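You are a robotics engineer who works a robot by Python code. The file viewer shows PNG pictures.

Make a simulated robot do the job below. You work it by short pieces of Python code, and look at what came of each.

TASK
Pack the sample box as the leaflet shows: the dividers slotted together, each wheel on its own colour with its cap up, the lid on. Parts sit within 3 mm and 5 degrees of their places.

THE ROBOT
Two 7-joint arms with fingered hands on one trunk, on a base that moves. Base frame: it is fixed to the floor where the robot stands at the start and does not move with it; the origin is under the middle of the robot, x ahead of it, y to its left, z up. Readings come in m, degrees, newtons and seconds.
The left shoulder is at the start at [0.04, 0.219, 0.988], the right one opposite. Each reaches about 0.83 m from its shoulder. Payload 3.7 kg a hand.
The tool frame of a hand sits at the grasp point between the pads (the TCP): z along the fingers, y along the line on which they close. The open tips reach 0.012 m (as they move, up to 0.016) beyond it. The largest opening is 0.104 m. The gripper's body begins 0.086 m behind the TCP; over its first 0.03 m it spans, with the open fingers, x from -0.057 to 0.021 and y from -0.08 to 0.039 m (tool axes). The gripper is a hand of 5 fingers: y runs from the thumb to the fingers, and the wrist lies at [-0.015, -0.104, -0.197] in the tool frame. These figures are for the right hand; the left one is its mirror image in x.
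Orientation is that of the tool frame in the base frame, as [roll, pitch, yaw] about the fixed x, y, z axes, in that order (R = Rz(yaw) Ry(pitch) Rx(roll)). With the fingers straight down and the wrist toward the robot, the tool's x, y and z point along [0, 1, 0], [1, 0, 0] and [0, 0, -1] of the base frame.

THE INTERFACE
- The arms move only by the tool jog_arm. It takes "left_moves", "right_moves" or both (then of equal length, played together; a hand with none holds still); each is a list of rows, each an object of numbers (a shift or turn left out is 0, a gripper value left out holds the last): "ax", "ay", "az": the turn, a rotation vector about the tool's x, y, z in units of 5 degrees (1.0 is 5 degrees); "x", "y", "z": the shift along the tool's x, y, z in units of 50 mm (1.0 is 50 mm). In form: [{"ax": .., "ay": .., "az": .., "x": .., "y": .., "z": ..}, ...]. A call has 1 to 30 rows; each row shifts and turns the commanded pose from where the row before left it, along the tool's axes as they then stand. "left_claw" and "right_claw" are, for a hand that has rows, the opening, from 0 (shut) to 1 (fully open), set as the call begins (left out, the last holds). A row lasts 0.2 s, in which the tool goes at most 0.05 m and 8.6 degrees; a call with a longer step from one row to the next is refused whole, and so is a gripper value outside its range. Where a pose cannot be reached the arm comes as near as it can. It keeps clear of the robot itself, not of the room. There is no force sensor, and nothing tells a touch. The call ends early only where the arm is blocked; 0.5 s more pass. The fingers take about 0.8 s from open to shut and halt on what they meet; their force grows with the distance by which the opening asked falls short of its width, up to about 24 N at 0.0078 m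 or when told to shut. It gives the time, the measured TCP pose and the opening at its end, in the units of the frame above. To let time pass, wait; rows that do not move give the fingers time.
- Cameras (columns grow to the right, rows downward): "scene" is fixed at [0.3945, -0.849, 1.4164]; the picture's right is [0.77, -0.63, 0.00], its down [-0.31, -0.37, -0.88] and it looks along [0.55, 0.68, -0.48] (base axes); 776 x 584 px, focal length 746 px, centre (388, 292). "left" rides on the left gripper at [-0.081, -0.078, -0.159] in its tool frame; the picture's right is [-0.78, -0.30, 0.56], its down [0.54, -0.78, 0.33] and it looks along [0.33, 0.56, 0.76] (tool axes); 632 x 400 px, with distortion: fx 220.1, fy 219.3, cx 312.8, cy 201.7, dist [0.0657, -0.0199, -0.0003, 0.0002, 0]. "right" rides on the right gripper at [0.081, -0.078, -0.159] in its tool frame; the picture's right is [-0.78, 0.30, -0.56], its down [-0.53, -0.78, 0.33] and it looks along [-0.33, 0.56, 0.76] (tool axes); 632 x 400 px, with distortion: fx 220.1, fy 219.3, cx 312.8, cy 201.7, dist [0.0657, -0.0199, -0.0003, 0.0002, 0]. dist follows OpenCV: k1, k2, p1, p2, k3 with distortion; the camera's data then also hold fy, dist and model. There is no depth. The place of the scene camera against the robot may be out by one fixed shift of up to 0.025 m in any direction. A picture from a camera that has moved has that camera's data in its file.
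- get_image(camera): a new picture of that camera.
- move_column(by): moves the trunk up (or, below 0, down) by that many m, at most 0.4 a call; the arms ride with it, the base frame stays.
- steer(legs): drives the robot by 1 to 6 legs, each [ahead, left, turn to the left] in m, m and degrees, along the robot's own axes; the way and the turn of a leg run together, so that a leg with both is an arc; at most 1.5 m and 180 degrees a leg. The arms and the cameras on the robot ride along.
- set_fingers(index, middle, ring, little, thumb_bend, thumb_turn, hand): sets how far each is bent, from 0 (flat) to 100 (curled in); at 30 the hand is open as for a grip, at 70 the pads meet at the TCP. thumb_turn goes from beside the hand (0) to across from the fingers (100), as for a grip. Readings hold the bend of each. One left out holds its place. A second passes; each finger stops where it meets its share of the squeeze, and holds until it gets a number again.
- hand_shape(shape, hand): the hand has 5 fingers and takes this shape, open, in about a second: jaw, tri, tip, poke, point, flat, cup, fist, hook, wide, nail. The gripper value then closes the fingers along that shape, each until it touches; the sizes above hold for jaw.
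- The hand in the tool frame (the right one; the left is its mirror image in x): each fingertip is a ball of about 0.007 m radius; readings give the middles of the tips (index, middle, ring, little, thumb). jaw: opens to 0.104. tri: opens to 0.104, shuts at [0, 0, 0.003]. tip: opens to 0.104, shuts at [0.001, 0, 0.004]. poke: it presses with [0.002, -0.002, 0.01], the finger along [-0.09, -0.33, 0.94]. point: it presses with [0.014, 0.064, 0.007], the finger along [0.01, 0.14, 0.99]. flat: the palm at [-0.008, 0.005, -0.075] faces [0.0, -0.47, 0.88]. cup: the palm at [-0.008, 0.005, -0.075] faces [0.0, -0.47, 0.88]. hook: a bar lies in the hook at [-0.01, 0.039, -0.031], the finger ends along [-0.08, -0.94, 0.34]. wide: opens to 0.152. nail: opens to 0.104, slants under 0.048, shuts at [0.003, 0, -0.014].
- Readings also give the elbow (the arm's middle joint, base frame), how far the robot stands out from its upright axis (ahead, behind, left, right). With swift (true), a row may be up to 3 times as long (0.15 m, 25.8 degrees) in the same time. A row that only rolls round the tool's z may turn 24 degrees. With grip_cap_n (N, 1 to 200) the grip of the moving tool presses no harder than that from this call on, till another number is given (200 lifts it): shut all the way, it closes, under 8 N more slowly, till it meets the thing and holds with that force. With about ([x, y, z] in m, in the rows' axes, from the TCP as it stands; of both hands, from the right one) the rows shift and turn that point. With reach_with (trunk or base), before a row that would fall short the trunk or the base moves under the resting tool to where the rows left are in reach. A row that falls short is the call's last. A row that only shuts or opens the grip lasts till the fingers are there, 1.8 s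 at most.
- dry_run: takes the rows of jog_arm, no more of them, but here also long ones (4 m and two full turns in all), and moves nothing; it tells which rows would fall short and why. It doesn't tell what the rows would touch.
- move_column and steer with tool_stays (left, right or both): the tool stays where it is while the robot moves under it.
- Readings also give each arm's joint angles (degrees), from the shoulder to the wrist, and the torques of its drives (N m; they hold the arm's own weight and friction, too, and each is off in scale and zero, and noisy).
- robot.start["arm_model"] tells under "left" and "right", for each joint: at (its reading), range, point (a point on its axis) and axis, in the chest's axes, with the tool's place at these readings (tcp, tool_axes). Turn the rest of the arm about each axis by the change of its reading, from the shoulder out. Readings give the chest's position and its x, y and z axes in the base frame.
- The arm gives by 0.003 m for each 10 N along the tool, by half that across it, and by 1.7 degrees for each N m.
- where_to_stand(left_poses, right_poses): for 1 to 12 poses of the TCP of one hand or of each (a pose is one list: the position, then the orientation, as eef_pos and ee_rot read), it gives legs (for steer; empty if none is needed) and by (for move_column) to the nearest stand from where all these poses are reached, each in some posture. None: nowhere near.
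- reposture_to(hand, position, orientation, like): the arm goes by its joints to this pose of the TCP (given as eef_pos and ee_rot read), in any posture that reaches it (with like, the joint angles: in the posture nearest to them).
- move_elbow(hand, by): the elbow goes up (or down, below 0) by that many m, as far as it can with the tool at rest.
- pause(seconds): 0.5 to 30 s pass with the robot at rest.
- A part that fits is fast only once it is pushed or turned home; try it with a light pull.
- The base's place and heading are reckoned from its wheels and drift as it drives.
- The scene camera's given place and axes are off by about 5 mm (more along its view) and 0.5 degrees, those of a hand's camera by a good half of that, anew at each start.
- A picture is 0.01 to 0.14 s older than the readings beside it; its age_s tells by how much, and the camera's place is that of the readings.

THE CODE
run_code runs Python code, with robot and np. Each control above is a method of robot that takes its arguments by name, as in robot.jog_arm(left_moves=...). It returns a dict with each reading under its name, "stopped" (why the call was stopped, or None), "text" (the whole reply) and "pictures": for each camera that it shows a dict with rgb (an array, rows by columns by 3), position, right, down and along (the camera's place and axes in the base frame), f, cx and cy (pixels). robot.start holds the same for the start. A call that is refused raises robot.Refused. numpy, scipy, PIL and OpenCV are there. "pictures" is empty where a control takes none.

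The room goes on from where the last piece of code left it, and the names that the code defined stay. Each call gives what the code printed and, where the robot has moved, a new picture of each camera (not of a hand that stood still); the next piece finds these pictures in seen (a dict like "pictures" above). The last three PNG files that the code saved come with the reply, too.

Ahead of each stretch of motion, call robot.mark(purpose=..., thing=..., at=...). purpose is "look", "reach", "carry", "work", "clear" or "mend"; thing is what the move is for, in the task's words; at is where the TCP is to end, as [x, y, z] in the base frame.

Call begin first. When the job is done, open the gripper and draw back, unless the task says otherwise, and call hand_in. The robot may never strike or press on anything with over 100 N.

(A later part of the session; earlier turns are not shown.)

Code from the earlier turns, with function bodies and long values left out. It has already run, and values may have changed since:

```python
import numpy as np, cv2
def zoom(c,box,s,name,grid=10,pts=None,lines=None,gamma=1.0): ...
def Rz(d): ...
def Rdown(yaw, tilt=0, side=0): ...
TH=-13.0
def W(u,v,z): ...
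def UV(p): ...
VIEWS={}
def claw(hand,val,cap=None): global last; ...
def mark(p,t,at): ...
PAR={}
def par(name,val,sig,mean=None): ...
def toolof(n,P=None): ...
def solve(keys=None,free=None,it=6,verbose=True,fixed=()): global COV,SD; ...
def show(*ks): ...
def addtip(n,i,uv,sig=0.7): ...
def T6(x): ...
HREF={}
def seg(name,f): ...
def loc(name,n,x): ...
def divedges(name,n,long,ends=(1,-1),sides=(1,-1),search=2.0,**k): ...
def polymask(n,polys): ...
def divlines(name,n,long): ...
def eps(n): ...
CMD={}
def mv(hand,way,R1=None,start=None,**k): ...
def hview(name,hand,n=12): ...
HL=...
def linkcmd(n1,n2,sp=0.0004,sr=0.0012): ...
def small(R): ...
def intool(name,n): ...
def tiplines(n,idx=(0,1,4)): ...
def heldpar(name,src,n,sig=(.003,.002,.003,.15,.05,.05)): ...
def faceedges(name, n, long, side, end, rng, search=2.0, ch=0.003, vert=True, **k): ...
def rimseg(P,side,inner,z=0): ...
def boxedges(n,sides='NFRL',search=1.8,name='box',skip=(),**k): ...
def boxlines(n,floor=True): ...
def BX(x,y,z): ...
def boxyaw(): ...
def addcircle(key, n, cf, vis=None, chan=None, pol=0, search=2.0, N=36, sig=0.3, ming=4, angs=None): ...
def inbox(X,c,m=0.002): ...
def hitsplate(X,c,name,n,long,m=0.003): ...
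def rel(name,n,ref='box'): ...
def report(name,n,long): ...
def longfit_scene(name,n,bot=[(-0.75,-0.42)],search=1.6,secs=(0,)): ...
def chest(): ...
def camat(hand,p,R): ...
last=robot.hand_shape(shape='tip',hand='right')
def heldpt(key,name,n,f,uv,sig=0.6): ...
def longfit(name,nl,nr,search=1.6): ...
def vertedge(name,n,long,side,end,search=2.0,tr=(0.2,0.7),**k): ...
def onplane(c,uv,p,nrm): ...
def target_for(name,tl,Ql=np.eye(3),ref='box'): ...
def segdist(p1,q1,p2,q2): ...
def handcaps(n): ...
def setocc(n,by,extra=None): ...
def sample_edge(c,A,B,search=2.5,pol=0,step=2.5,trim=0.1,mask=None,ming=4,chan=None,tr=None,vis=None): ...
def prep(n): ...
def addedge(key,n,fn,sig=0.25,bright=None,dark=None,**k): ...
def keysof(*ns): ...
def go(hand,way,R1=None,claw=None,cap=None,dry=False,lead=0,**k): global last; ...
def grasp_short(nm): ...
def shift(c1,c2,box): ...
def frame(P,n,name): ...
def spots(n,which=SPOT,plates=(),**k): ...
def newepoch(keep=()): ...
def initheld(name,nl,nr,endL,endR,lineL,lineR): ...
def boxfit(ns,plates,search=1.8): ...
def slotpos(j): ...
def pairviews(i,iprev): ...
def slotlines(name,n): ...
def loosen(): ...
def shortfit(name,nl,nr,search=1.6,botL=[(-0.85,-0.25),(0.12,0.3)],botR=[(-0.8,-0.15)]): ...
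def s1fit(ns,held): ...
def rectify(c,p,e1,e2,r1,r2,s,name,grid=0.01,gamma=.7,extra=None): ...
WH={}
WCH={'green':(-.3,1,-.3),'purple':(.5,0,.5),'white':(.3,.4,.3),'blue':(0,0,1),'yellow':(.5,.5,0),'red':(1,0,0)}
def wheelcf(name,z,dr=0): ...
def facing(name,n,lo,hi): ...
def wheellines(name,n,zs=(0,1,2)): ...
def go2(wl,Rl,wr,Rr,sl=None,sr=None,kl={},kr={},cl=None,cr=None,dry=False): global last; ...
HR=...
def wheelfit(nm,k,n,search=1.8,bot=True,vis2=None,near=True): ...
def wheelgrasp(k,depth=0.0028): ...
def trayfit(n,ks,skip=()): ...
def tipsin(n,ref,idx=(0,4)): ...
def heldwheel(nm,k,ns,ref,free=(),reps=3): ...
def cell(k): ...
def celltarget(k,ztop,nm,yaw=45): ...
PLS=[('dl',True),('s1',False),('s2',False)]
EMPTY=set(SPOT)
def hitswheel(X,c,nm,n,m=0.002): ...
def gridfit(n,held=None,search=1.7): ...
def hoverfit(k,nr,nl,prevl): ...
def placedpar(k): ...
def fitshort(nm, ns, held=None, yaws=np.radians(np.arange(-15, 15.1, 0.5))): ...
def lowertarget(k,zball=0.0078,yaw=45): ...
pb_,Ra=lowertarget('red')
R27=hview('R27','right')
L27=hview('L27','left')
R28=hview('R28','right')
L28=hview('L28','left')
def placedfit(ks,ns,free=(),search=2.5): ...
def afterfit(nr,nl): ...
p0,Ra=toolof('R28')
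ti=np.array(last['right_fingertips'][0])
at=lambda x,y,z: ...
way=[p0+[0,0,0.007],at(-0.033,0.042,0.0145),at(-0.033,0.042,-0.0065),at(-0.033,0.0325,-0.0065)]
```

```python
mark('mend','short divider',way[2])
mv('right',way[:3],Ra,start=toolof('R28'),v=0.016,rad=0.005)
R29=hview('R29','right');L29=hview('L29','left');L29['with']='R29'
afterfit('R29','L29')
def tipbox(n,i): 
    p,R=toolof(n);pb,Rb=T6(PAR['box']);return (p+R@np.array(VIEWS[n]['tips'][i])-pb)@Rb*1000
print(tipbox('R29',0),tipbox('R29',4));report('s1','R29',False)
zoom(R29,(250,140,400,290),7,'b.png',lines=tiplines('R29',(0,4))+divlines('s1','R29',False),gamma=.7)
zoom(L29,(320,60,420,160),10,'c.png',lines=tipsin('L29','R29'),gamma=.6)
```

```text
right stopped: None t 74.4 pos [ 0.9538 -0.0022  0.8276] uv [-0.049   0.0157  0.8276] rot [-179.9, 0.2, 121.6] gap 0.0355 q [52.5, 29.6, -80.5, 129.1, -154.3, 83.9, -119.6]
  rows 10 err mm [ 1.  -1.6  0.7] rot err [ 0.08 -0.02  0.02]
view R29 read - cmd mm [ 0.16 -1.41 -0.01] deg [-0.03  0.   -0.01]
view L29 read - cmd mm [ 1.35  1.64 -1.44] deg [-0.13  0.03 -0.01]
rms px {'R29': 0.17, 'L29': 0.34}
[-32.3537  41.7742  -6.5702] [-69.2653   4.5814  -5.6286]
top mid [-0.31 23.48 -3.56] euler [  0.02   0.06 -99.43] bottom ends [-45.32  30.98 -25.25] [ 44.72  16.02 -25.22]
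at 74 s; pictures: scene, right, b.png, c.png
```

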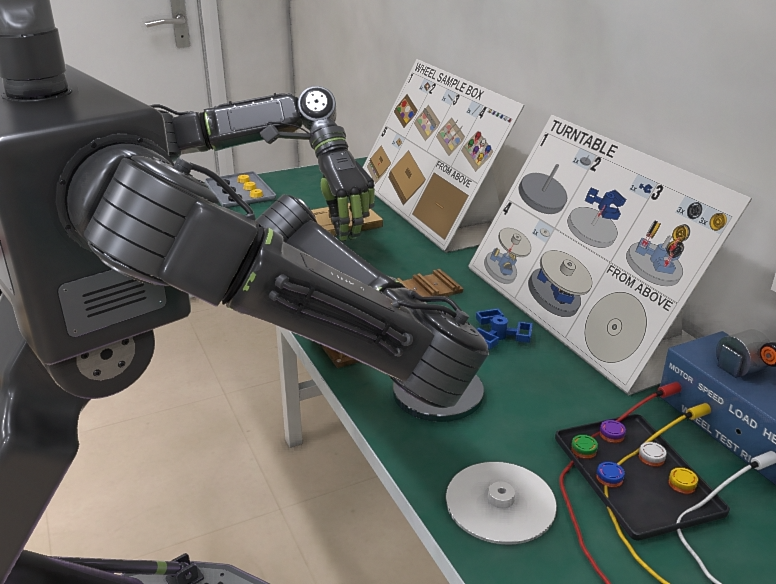

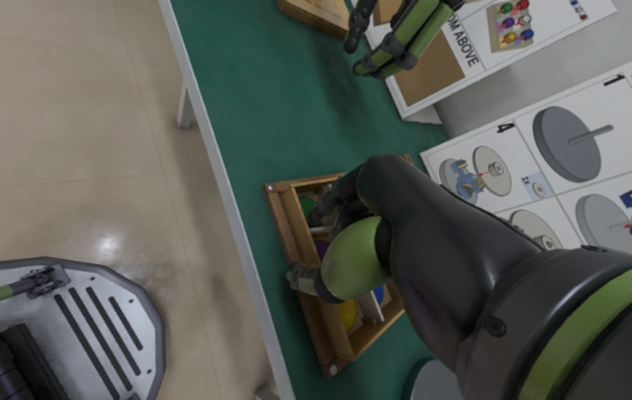

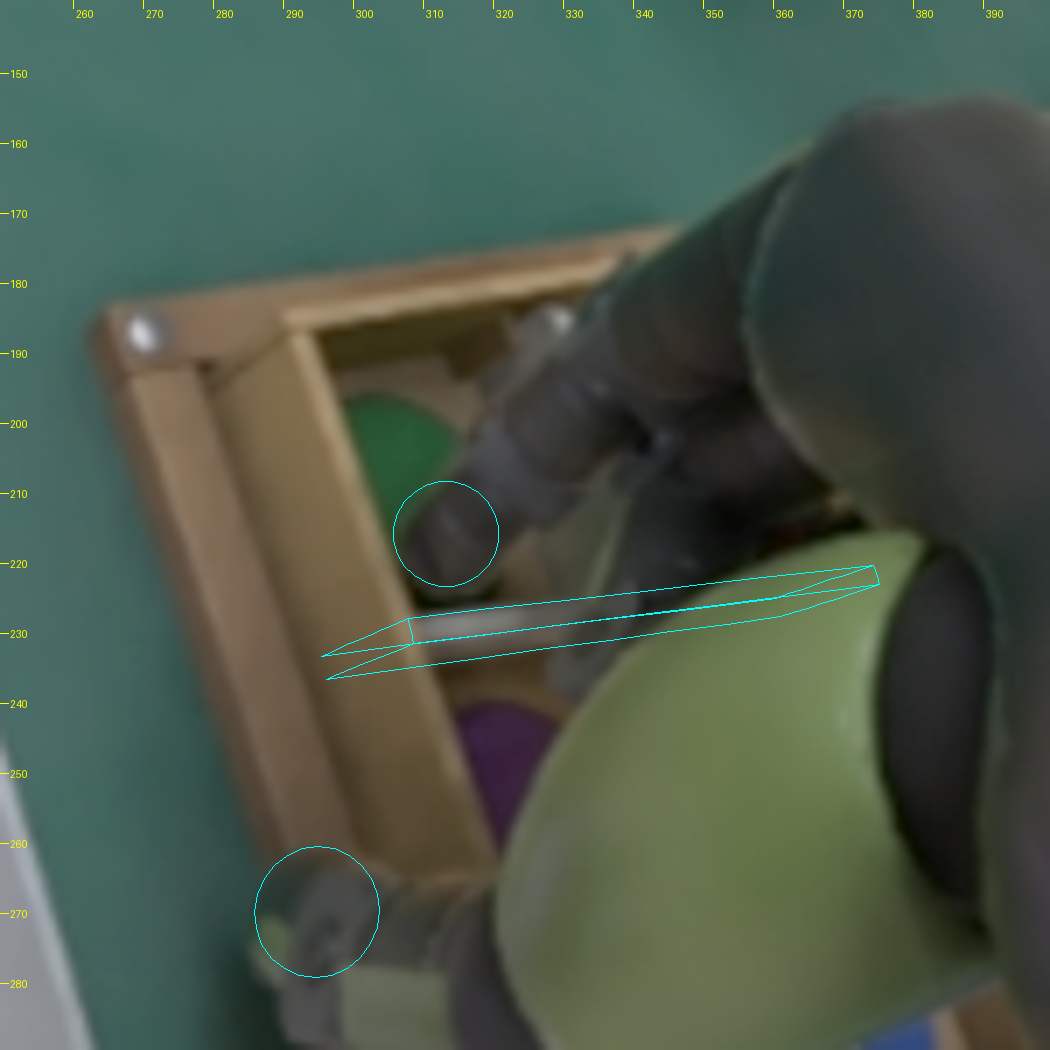

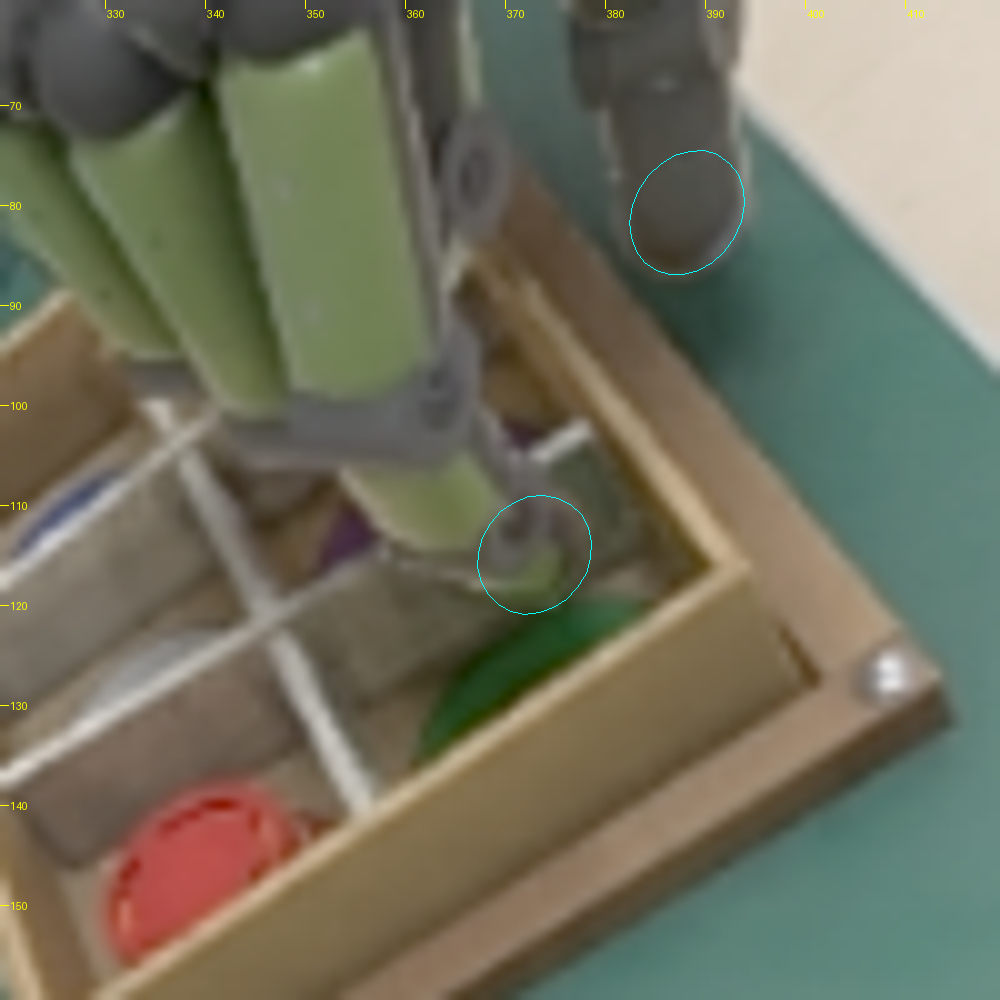

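```python
p0,R_=toolof('R29');Rb=Rz(boxyaw())
tgt=p0+Rb@[0,-0.0092,0]
mark('mend','short divider',tgt)
mv('right',[tgt],R_,start=toolof('R29'),v=0.0022)
R30=hview('R30','right');L30=hview('L30','left');L30['with']='R30'
fitshort('s1',['L30']);print(np.degrees(PAR['s1'][5]-PAR['box'][5]))
afterfit('R30','L30')
print(tipbox('R30',0))
for nm,lg in PLS: report(nm,'R30',lg)
zoom(R30,(250,140,400,290),7,'b.png',lines=divlines('s1','R30',False),gamma=.7)
zoom(L30,(300,60,420,180),9,'c.png',lines=divlines('s1','L30',False),gamma=.6)
```

```text
right stopped: None t 76.0 pos [ 0.951  -0.0103  0.8277] uv [-0.0499  0.0072  0.8277] rot [-180.0, 0.2, 121.5] gap 0.0355 q [52.2, 31.4, -80.4, 130.4, -154.2, 83.4, -119.7]
  rows 7 err mm [-0.4 -0.2  0.9] rot err [ 0.16 -0.09 -0.07]
view R30 read - cmd mm [-1.    0.39  1.31] deg [ 0.11 -0.07 -0.06]
view L30 read - cmd mm [ 1.34  1.69 -1.44] deg [-0.13  0.03 -0.01]
-89.5
rms px {'R30': 0.19, 'L30': 0.3}
[-32.8758  32.8202  -6.2159]
top mid [-0.07  1.55 -3.9 ] euler [ 0.22 -0.39  0.04] bottom ends [  0.13 -68.44 -25.84] [  0.02  71.71 -25.3 ]
top mid [-0.26 22.95 -3.64] euler [  0.11   0.07 -89.53] bottom ends [-45.85  22.6  -25.4 ] [ 45.42  23.35 -25.23]
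top mid [  0.18 -24.76  -3.71] euler [ -0.15  -0.01 -90.9 ] bottom ends [-45.51 -24.04 -25.26] [ 45.75 -25.48 -25.49]
at 76 s; pictures: scene, right, b.png, c.png
```

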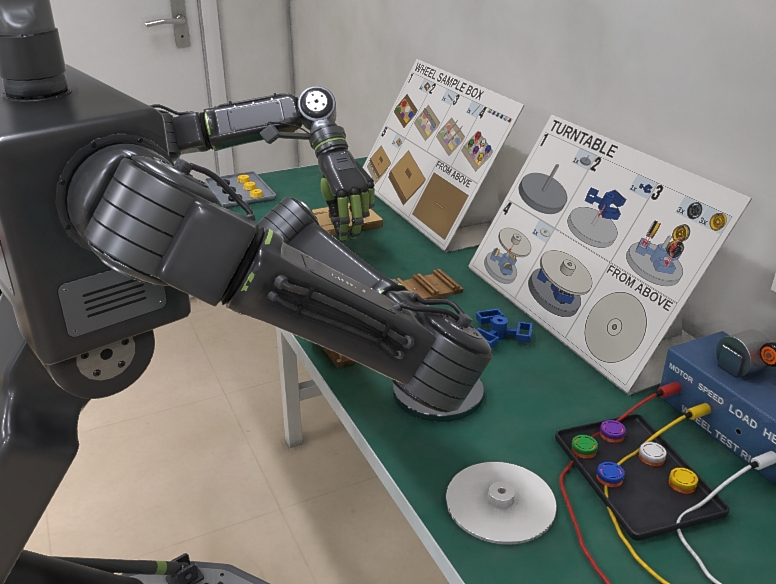

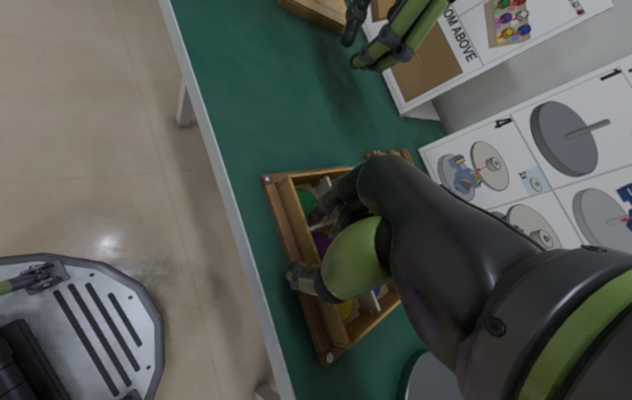

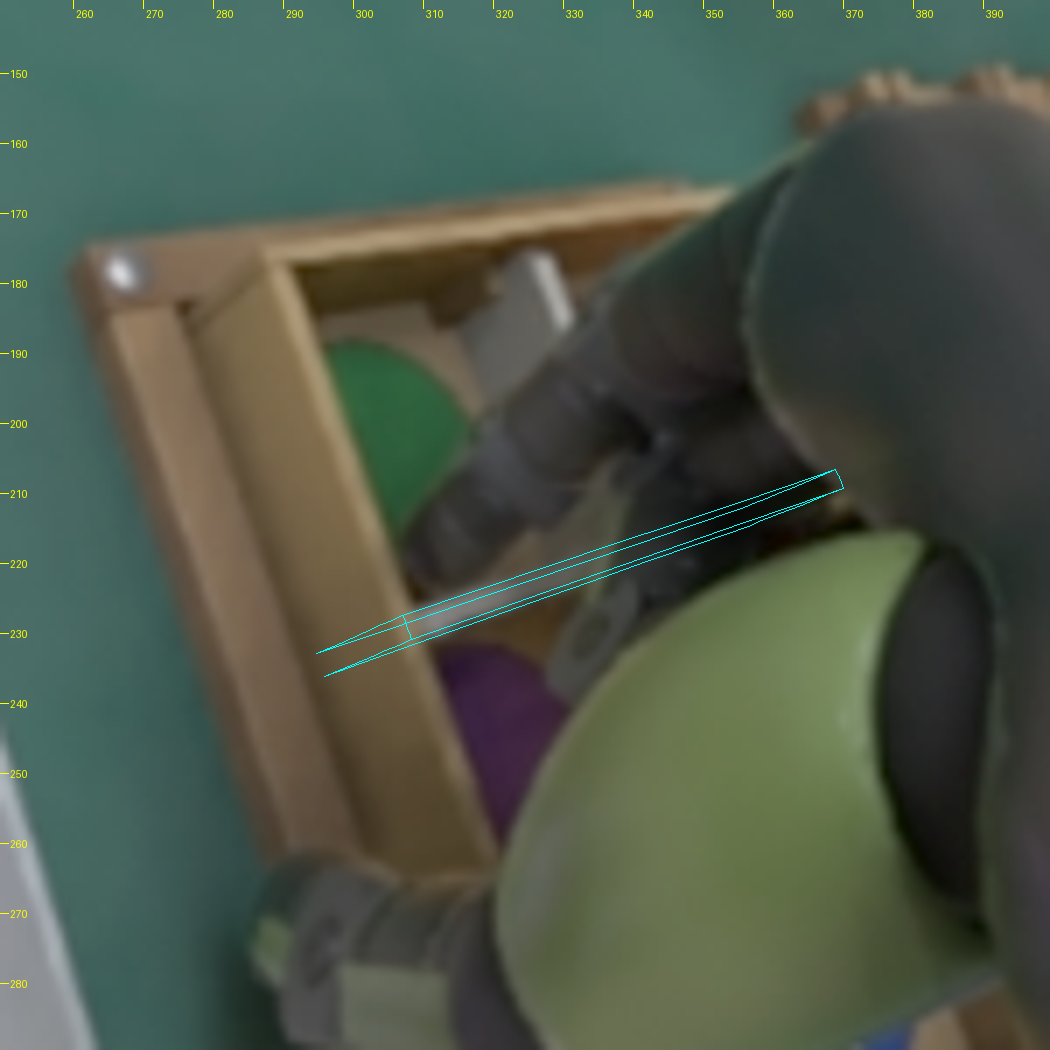

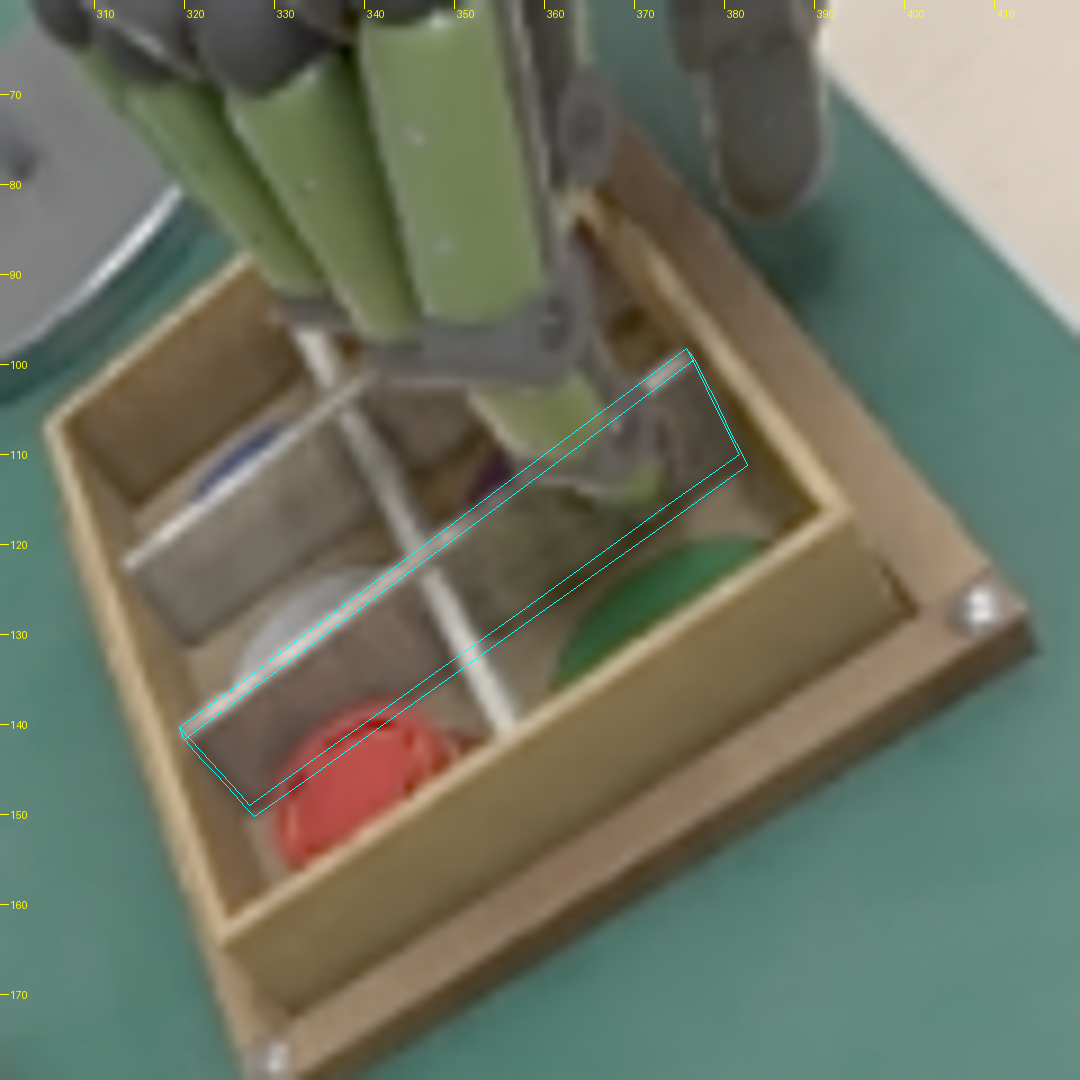

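```python
ONTRAY=[k for k in WH if k!='red'];TY={'yellow':-70,'white':-46,'purple':-5,'blue':-68,'green':-76}
def grasp_pose(k,depth=0.0028):
    R=Rdown(TH+TY[k]);return wheelgrasp(k,depth)-R@np.array([-0.0005,-0.0004,0]),R
pg,Rg=grasp_pose('yellow')
p0,R_=toolof('R30');Rb=Rz(boxyaw())
way=[p0+Rb@[0,0.004,0.008],p0+Rb@[0,0.004,0.075],W(0.115,-0.2,0.905),pg+[0,0,0.065],pg+[0,0,0.014]]
kw=dict(start=toolof('R30'),v=0.04,w=7.5,rad=0.05,turn=(0.08,0.88))
mv('right',way,Rg,dry=True,**kw)
mark('reach','yellow wheel',way[-1])
mv('right',way,Rg,**kw)
def trayview(n,k):
    c=hview(n,'right');polymask(n,[HR]);trayfit(n,ONTRAY);print(k,'in tool',np.round(intool('w_'+k,n)[0]*1000,2),last['right_fingertips'][0],last['right_fingertips'][4]);return c
R31=trayview('R31','yellow');L31=hview('L31','left')
zoom(R31,(200,140,400,320),6,'a.png',lines=sum([wheellines('w_'+k,'R31',(0,)) for k in ONTRAY],[])+tiplines('R31',(0,4)),gamma=.6)
zoom(L31,(290,55,410,185),9,'b.png',lines=divlines('s1','L31',False),gamma=.7)
```

```text
22 every row is in reach
right fingertips at the last pose, as now bent (base frame): [[1.098, -0.577, 0.827], [1.087, -0.548, 0.879], [1.069, -0.547, 0.886], [1.057, -0.548, 0.893], [1.092, -0.525, 0.828]]
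right stopped: None t 81.6 pos [ 1.0961 -0.5504  0.8292] uv [ 0.213  -0.4865  0.8292] rot [-179.9, -0.3, 7.0] gap 0.0355 q [49.7, 62.4, -53.1, 79.8, -144.0, 90.4, -83.6]
  rows 22 err mm [ 2.5  0.8 -1.4] rot err [ 0.2  -0.25  0.  ]
view R31 read - cmd mm [ 1.81  0.59 -0.42] deg [ 0.22 -0.19  0.04]
rms px {'R31': 0.39}
fit - cmd [ 1.54 -0.13  0.05]
yellow in tool [-1.97 -1.01 14.55] [0.0005, 0.0263, 0.0038] [0.0, -0.0261, 0.003]
view L31 read - cmd mm [ 1.51  0.82 -1.16] deg [0.03 0.03 0.01]
at 82 s; pictures: scene, right, a.png, b.png
```

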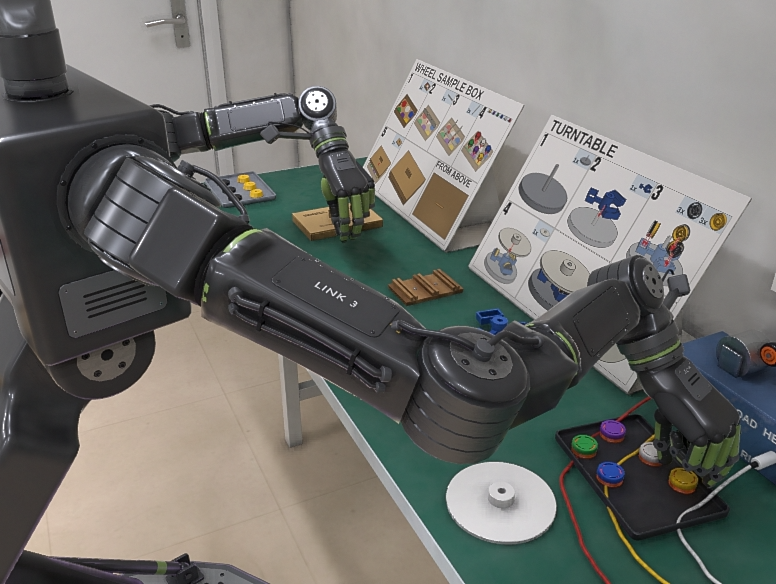

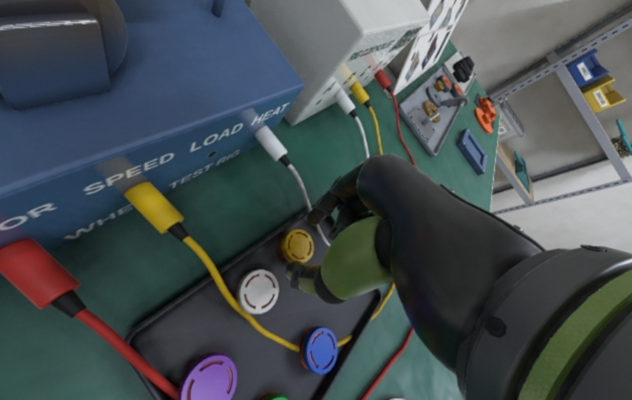

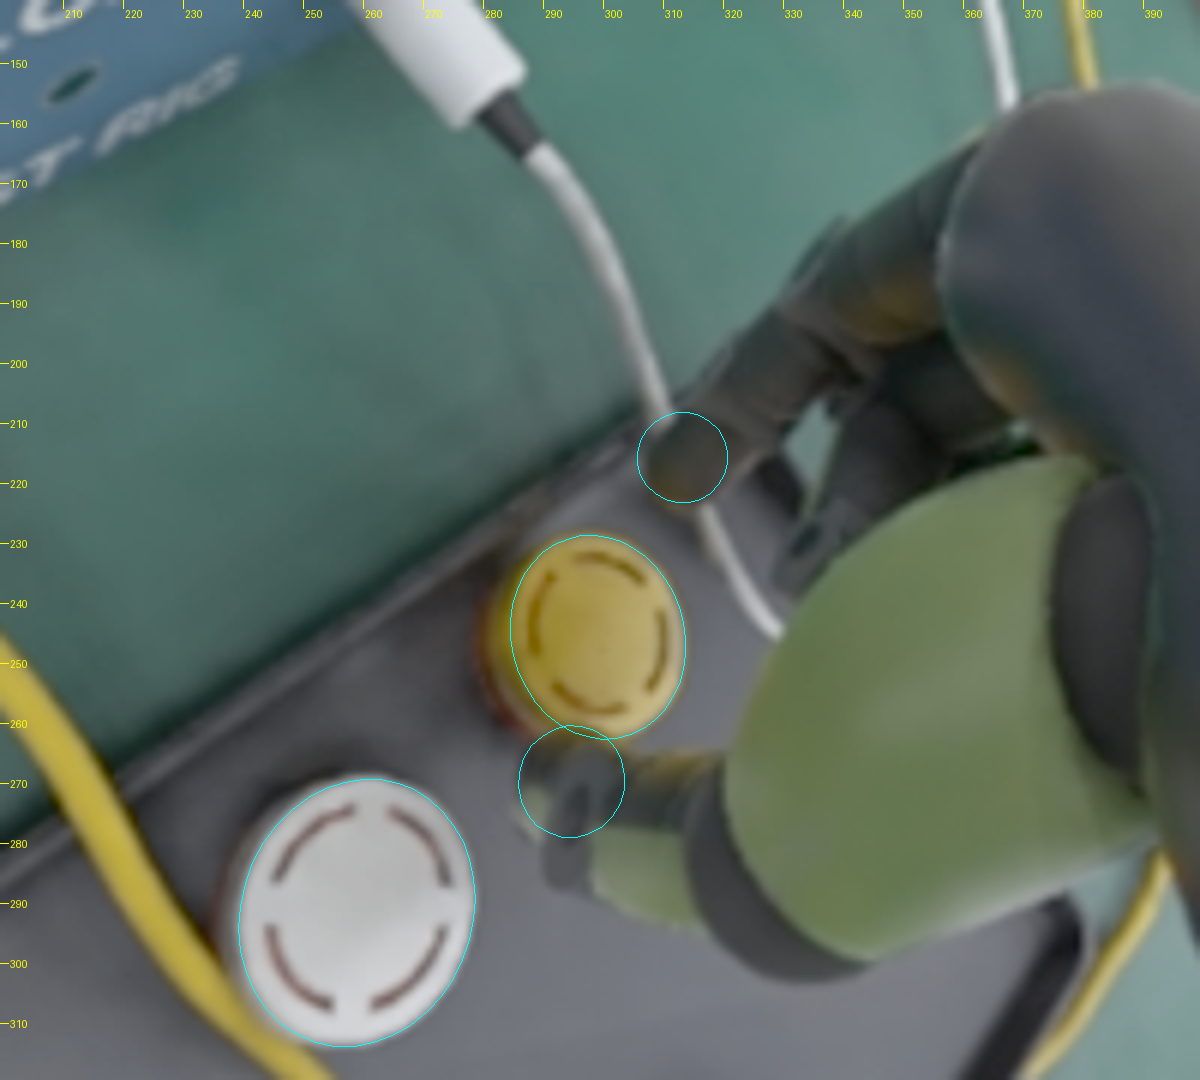

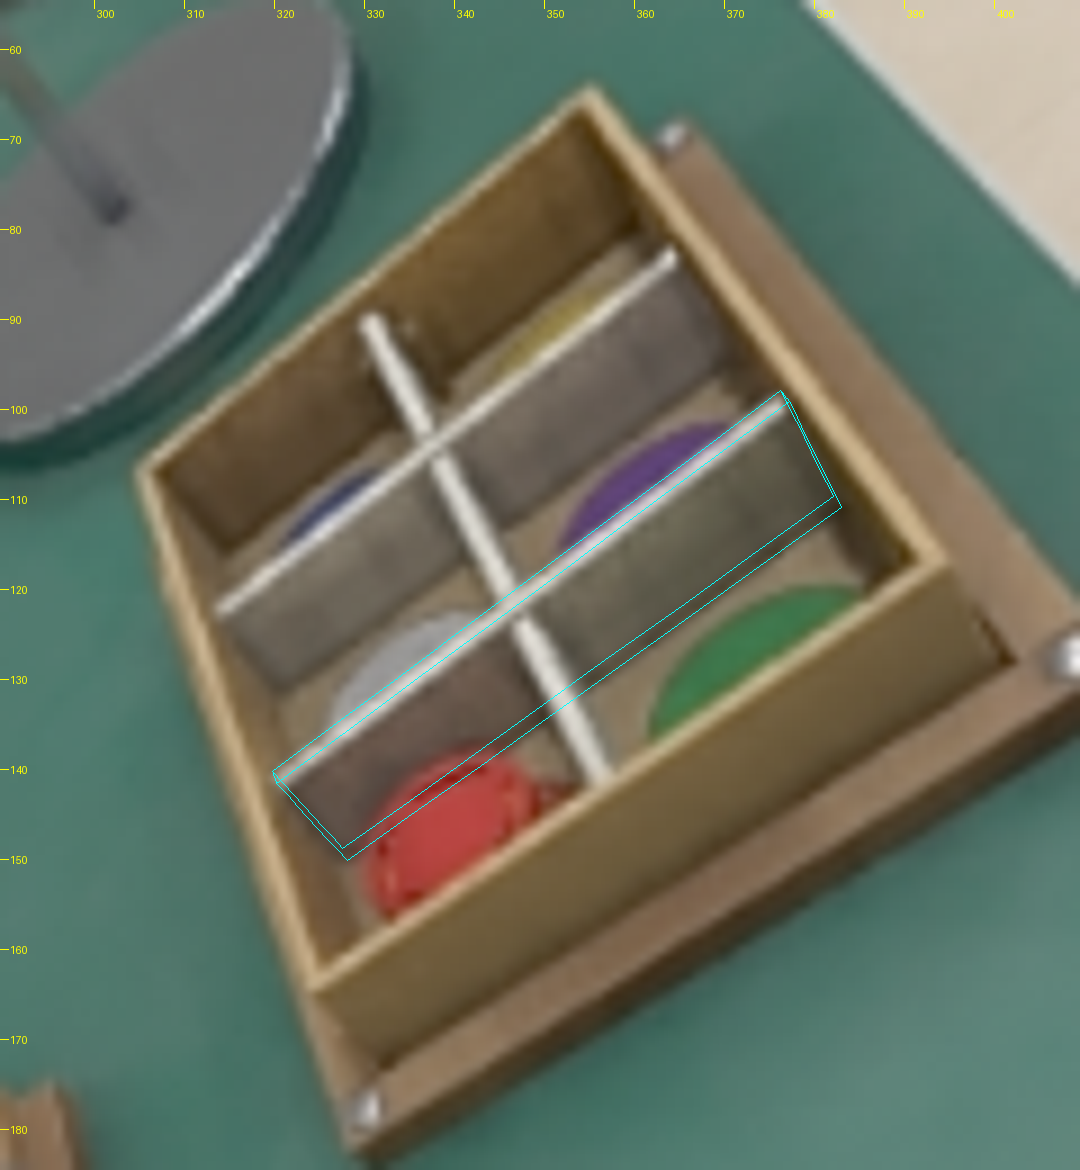

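```python
print(ONTRAY, EMPTY)
pg,Rg=grasp_pose('yellow')
print(UV(pg), toolof('R31')[0], pg, CMD['right'][0])
print(PAR.keys())
```

```text
['green', 'purple', 'white', 'blue', 'yellow'] {'purple', 'yellow', 'blue', 'white', 'green'}
[ 0.2104 -0.4873  0.8166] [ 1.0949 -0.5511  0.8307] [ 1.0934 -0.5506  0.8166] [ 1.0934 -0.5506  0.8306]
dict_keys(['m_left', 'm_right', 'm_scene', 'odo', 'v_L1', 'v_R1', 'p_d3L', 'v_L2', 'v_L0', 'v_R0', 'p_d3R', 'p_d3s1', 'p_d3s2', 'p_d2L', 'p_d2R', 'p_d1L', 'p_d1R', 'p_rs1', 'p_rs2', 'p_boxNL', 'p_boxFL', 'p_boxFR', 'p_boxNR', 'p_red', 'p_white', 'p_scrNL', 'p_scrNR', 'd1', 'd2', 'd3', 'dd', 'v_L3', 'v_L4', 'h:d3', 'box', 'bd', 'v_L5', 'sp', 'h:d3b', 'v_R6', 'v_L6', 'tp', 'v_L7', 'v_R7', 'h:d3c', 'v_L8', 'v_R8', 'h:d3d', 'v_L9', 'v_R9', 'v_L10', 'box0', 'dl', 'h:s1', 'v_L11', 'v_R11', 'v_L12', 'v_R12', 'h:s1b', 'v_L13', 'v_R13', 'h:s1c', 'v_L14', 'v_R14', 'h:s1d', 'v_L15', 'v_R15', 'v_L16', 's1', 'h:s2', 'v_L17', 'v_R17', 'v_L18', 'v_R18', 'h:s2b', 'v_L19', 'v_R19', 'h:s2c', 'wd', 'w_green', 'w_purple', 'w_white', 'w_blue', 'w_yellow', 'w_red', 's2', 'v_L20', 'v_R20', 'v_R21', 'v_R22', 'v_R23', 'h:red', 'v_R24', 'v_L24', 'v_R25', 'v_L25', 'v_R26', 'v_L26', 'c_red', 'v_R27', 'v_L27', 'v_R28', 'v_L28', 'v_R29', 'v_L29', 'v_R30', 'v_L30', 'v_R31', 'v_L31'])
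at 82 s; pictures: none, as the robot has not moved
```

```python
pg,Rg=grasp_pose('yellow')
mark('reach','yellow wheel',pg)
r=mv('right',[pg],Rg,start=toolof('R31'),v=0.005)
r=claw('right',0.0,cap=5)
print({k:v for k,v in last.items() if k in ('stopped',)}, last['text'][:700])
```

```text
right stopped: None t 82.8 pos [ 1.0941 -0.5507  0.8165] uv [ 0.2111 -0.4872  0.8165] rot [179.7, 0.1, 7.0] gap 0.0355 q [48.6, 61.6, -53.8, 78.9, -144.8, 89.2, -82.7]
  rows 5 err mm [ 0.7  0.1 -0.1] rot err [-0.32 -0.01  0.  ]
right stopped: None t 83.9 pos [ 1.0943 -0.5507  0.8167] uv [ 0.2113 -0.4872  0.8167] rot [179.7, 0.1, 7.0] gap 0.0256 q [48.7, 61.6, -53.8, 78.9, -144.8, 89.2, -82.8]
  tips [[-0.0001, 0.0202, 0.004], [-0.0078, -0.0045, -0.0513], [-0.0247, -0.007, -0.0601], [-0.0357, -0.0065, -0.0648], [-0.0005, -0.0206, 0.0034]] [59.0, 96.0, 97.0, 98.0, 61.0, 100.0]
{'stopped': None} time: 83.9
left_eef_pos: [1.1098, 0.1407, 0.8735]
left_ee_rot: [174.4, 0.1, -9.4]
left_finger_gap: 0.0156
left_shape: tri
left_bend: [63.0, 64.0, 95.0, 96.0, 64.0, 100.0]
left_fingertips: [[-0.0096, 0.0142, 0.004], [0.0091, 0.015, 0.0043], [0.0255, -0.0069, -0.0565], [0.0363, -0.0074, -0.0617], [0.0003, -0.0164, 0.0028]]
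left_joint angles: [61.1, 34.8, -55.4, 73.6, 102.4, -83.3, -69.7]
left_joint torques: [14.35, 1.66, 6.19, 4.88, 0.73, 0.36, 0.09]
left_elbow: [0.8837, 0.3861, 1.0286]
right_eef_pos: [1.0943, -0.5507, 0.8167]
right_ee_rot: [179.7, 0.1, 7.0]
right_finger_gap: 0.0256
right_shape: tip
right_bend: [59.0, 96.0, 97.0, 98.0, 61.0, 100.0]
right_fingertips: [[-0.0001, 0.0202, 0.004],
at 84 s; pictures: scene, right
```

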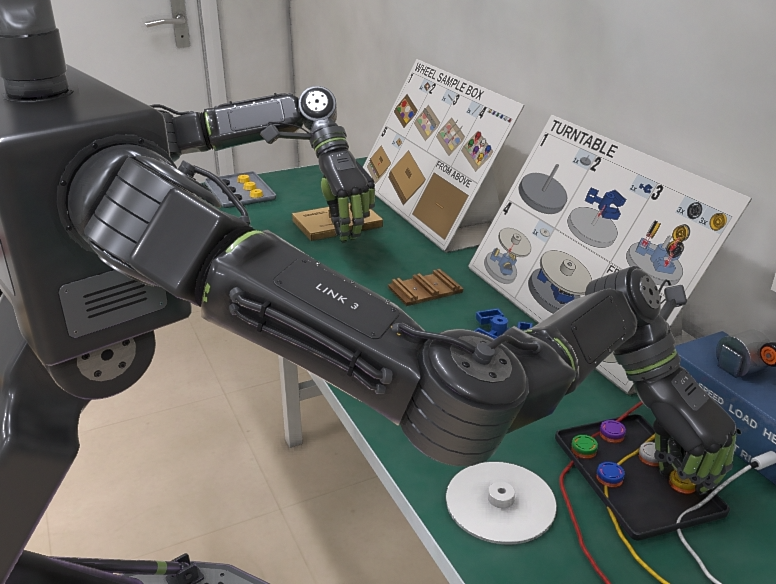

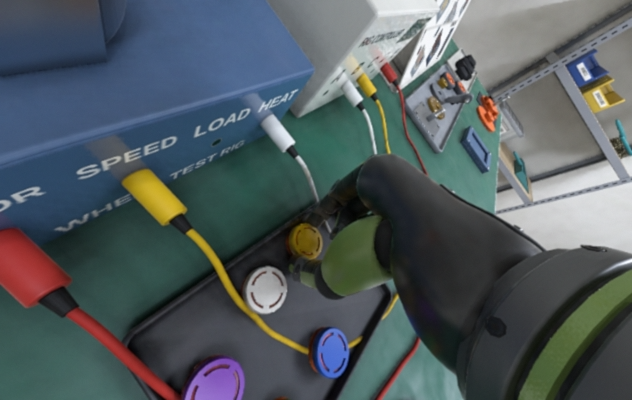

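```python
k='yellow'
R32=hview('R32','right'); polymask('R32',[HR])
if k in ONTRAY: ONTRAY.remove(k)
HREF['h:'+k]=np.diag([1.,-1,-1]); par('h:'+k,[0,-0.0005,0.0004,0,0,0],[.002,.002,.001,.08,.15,1e-8])
heldwheel('h:'+k,k,['R32'],'R32')
print(PAR['h:'+k], PAR['h:red'])
pa,Ra=celltarget(k,0.02,'h:'+k)
p0=toolof('R32')[0]
print(UV(pa),UV(p0))
way=[p0+[0,0,0.06],W(0.115,-0.2,0.90),pa+[0,0,0.03],pa]
mv('right',way,Ra,start=toolof('R32'),v=0.04,w=7.5,rad=0.05,turn=(0.08,0.88),dry=True)
```

```text
view R32 read - cmd mm [ 0.64  0.35 -0.14] deg [-0.21  0.04  0.05]
rms px {'R32': 0.35}
h:yellow [-0.34  0.22 -0.06] [ 2.5 -1.3] [0.43 0.5  0.83]
[-0.0003  0.0002 -0.0001  0.044  -0.0231  0.    ] [ 0.0021 -0.0008  0.0006 -0.0052 -0.0589  0.    ]
[-0.0235 -0.054   0.8495] [ 0.2111 -0.4869  0.8165]
22 every row is in reach
right fingertips at the last pose, as now bent (base frame): [[0.979, -0.066, 0.846], [0.962, -0.085, 0.901], [0.969, -0.101, 0.909], [0.975, -0.111, 0.915], [0.945, -0.087, 0.847]]
at 84 s; pictures: scene
```

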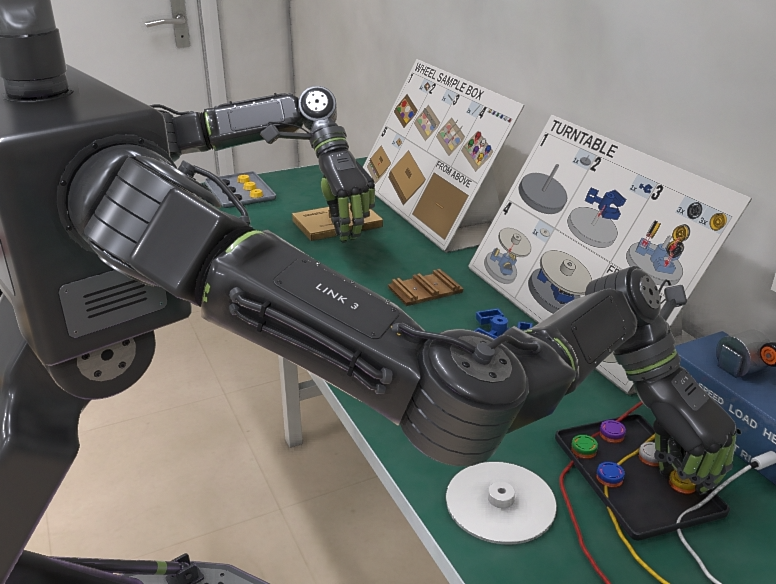

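```python
mark('carry','yellow wheel',pa)
r=mv('right',way,Ra,start=toolof('R32'),v=0.04,w=7.5,rad=0.05,turn=(0.08,0.88))
```

```text
right stopped: None t 89.3 pos [ 0.9621 -0.0772  0.8506] uv [-0.024  -0.0555  0.8506] rot [-179.8, -0.1, 121.9] gap 0.0257 q [48.1, 44.5, -69.4, 135.8, -146.6, 78.9, -129.2]
  rows 22 err mm [-0.5 -1.5  1.1] rot err [-0.07  0.21  0.01]
at 89 s; pictures: scene, right
```

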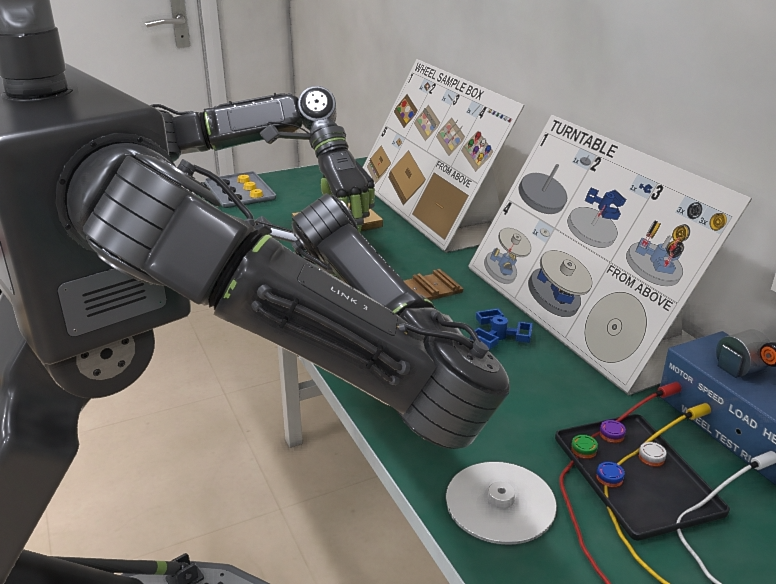

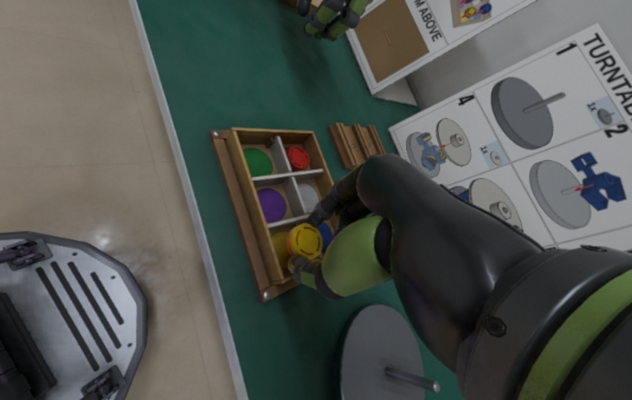

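```python
R33=hview('R33','right');L33=hview('L33','left');L33['with']='R33';polymask('R33',[HR])
hoverfit('yellow','R33','L33',None)
pb_,Ra=lowertarget('yellow')
print(UV(pb_),UV(toolof('R33')[0]),(pb_-toolof('R33')[0])*1000)
```

```text
view R33 read - cmd mm [-1.53 -0.6   0.82] deg [-0.11  0.17  0.05]
view L33 read - cmd mm [ 1.26  0.86 -1.56] deg [-0.16  0.08 -0.06]
rms px {'R33': 0.19, 'L33': 0.27}
wheel off cell [-1.32 -0.05 20.47] tilt 3.0 in tool [-0.48  0.44  0.27] [ 0.9 -2.9]
fit - cmd [-1.56 -0.27  0.83] box [ 0.0013 -0.0063  0.8295] -13.17
[-0.0237 -0.0542  0.8408] [-0.0251 -0.0543  0.8503] [ 1.3014 -0.2668 -9.473 ]
at 89 s; pictures: none, as the robot has not moved
```

```python
mark('carry','yellow wheel',pb_)
r=mv('right',[pb_],Ra,start=toolof('R33'),v=0.005)
mark('clear','yellow wheel',pb_)
r=claw('right',0.35)
```

```text
right stopped: None t 90.0 pos [ 0.9624 -0.0774  0.8415] uv [-0.0237 -0.0557  0.8415] rot [-179.8, -0.1, 121.9] gap 0.0257 q [47.1, 44.8, -70.1, 134.9, -147.9, 77.3, -129.6]
  rows 2 err mm [ 0.  -1.4  0.7] rot err [-0.07  0.21  0.07]
right stopped: None t 91.2 pos [ 0.9623 -0.0773  0.8417] uv [-0.0238 -0.0556  0.8417] rot [-179.8, -0.1, 121.9] gap 0.0361 q [47.1, 44.8, -70.0, 134.9, -147.9, 77.4, -129.6]
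  tips [[-0.0003, 0.0253, 0.0042], [-0.0077, -0.0033, -0.057], [-0.025, -0.0063, -0.0633], [-0.0368, -0.0062, -0.069], [-0.0017, -0.025, 0.0034]] [56.0, 100.0, 100.0, 100.0, 56.0, 100.0]
at 91 s; pictures: scene, right
```

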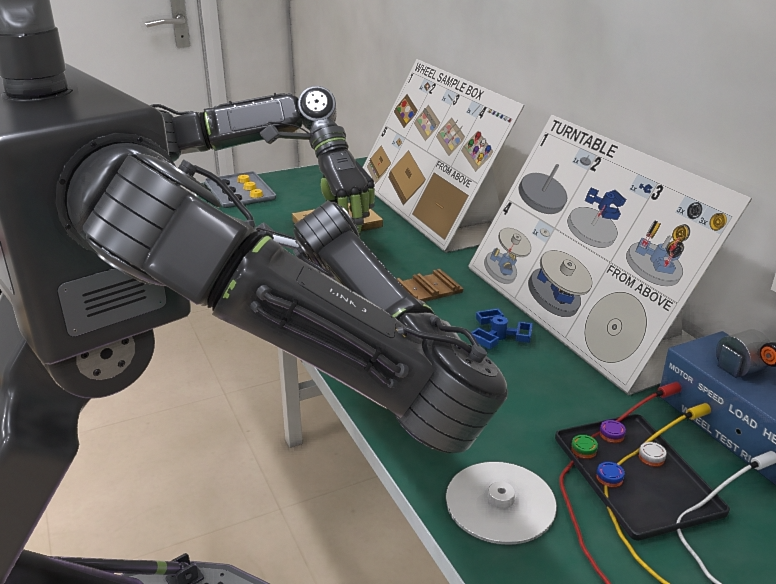

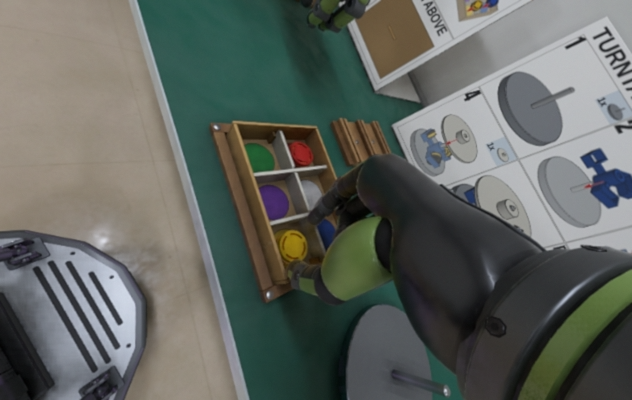

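```python
R34=hview('R34','right');L34=hview('L34','left');L34['with']='R34';polymask('R34',[HR])
placedpar('yellow'); EMPTY.discard('yellow'); afterfit('R34','L34'); placedfit(['yellow'],['R34','L34'])
for nm,lg in PLS: report(nm,'R34',lg)
zoom(R34,(200,110,360,310),5,'a.png')
```

```text
view R34 read - cmd mm [-0.74 -0.64  0.13] deg [-0.09  0.15  0.09]
view L34 read - cmd mm [ 1.2   0.89 -1.56] deg [-0.16  0.08 -0.06]
rms px {'R34': 0.17, 'L34': 0.3}
yellow off its spot mm [ 0.47 -0.87 11.93] [0.24 0.26 0.3 ]
top mid [ 0.04  1.18 -3.84] euler [ 0.16 -0.33  0.19] bottom ends [  0.4  -68.84 -25.7 ] [ -0.07  71.31 -25.31]
top mid [ 0.23 23.03 -3.66] euler [  0.01   0.05 -89.19] bottom ends [-45.39  22.4  -25.34] [ 45.87  23.69 -25.32]
top mid [  0.74 -24.47  -3.74] euler [ -0.1  -0.  -90.7] bottom ends [-44.93 -23.91 -25.33] [ 46.33 -25.03 -25.5 ]
at 91 s; pictures: a.png
```

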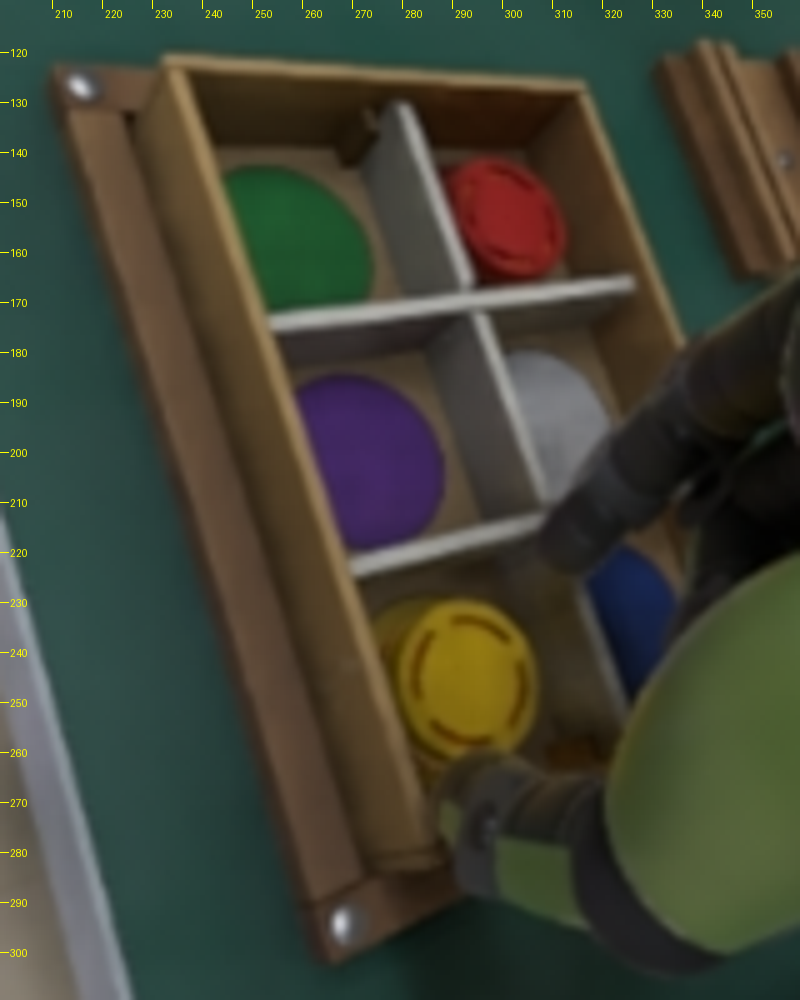

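```python
def toTray(k,prev,dry=False):
    pg,Rg=grasp_pose(k)
    p0=toolof(prev)[0]
    way=[p0+[0,0,0.06],W(0.115,-0.2,0.905),pg+[0,0,0.065],pg+[0,0,0.014]]
    if not dry: mark('reach',k+' wheel',pg+[0,0,0.014])
    return mv('right',way,Rg,start=toolof(prev),v=0.04,w=7.5,rad=0.05,turn=(0.1,0.85),dry=dry)
toTray('white','R34',dry=True)
r=toTray('white','R34')
```

```text
19 every row is in reach
right fingertips at the last pose, as now bent (base frame): [[1.119, -0.523, 0.826], [1.097, -0.503, 0.887], [1.081, -0.509, 0.894], [1.071, -0.516, 0.898], [1.092, -0.48, 0.827]]
right stopped: None t 95.9 pos [ 1.1053 -0.5021  0.8296] uv [ 0.2111 -0.4373  0.8296] rot [-179.7, -0.4, 31.0] gap 0.0377 q [46.5, 66.2, -54.1, 90.7, -142.9, 79.4, -95.6]
  rows 19 err mm [ 0.3 -0.7 -1.1] rot err [ 0.49 -0.08  0.  ]
at 96 s; pictures: scene, right
```

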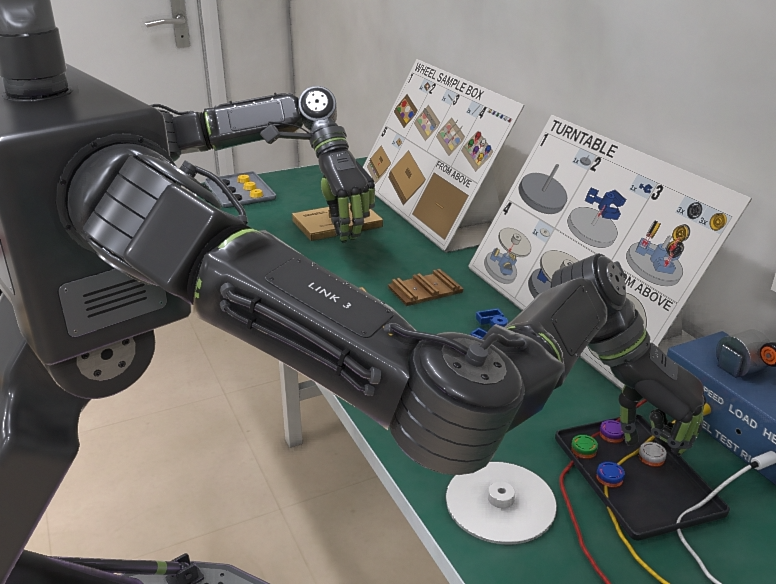

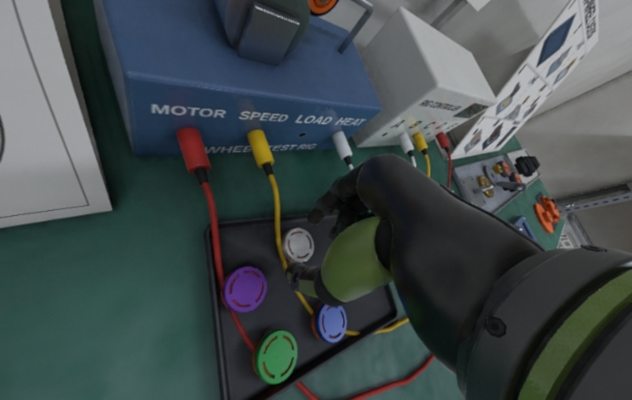

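```python
trayview('R35','white')
pg,Rg=grasp_pose('white')
print((pg-toolof('R35')[0])*1000)
zoom(VIEWS['R35'] if 'VIEWS' in globals() else V['R35'],(240,180,370,320),6,'a.png')
```

```text
view R35 read - cmd mm [ 0.39  0.2  -1.  ] deg [ 0.5  -0.05  0.03]
rms px {'R35': 0.41}
fit - cmd [ 0.49 -0.37 -1.16]
white in tool [-0.68 -0.93 13.34] [-0.0003, 0.0253, 0.0042] [-0.001, -0.0264, 0.0029]
[ -0.3913   0.4688 -12.8391]
at 96 s; pictures: a.png
```

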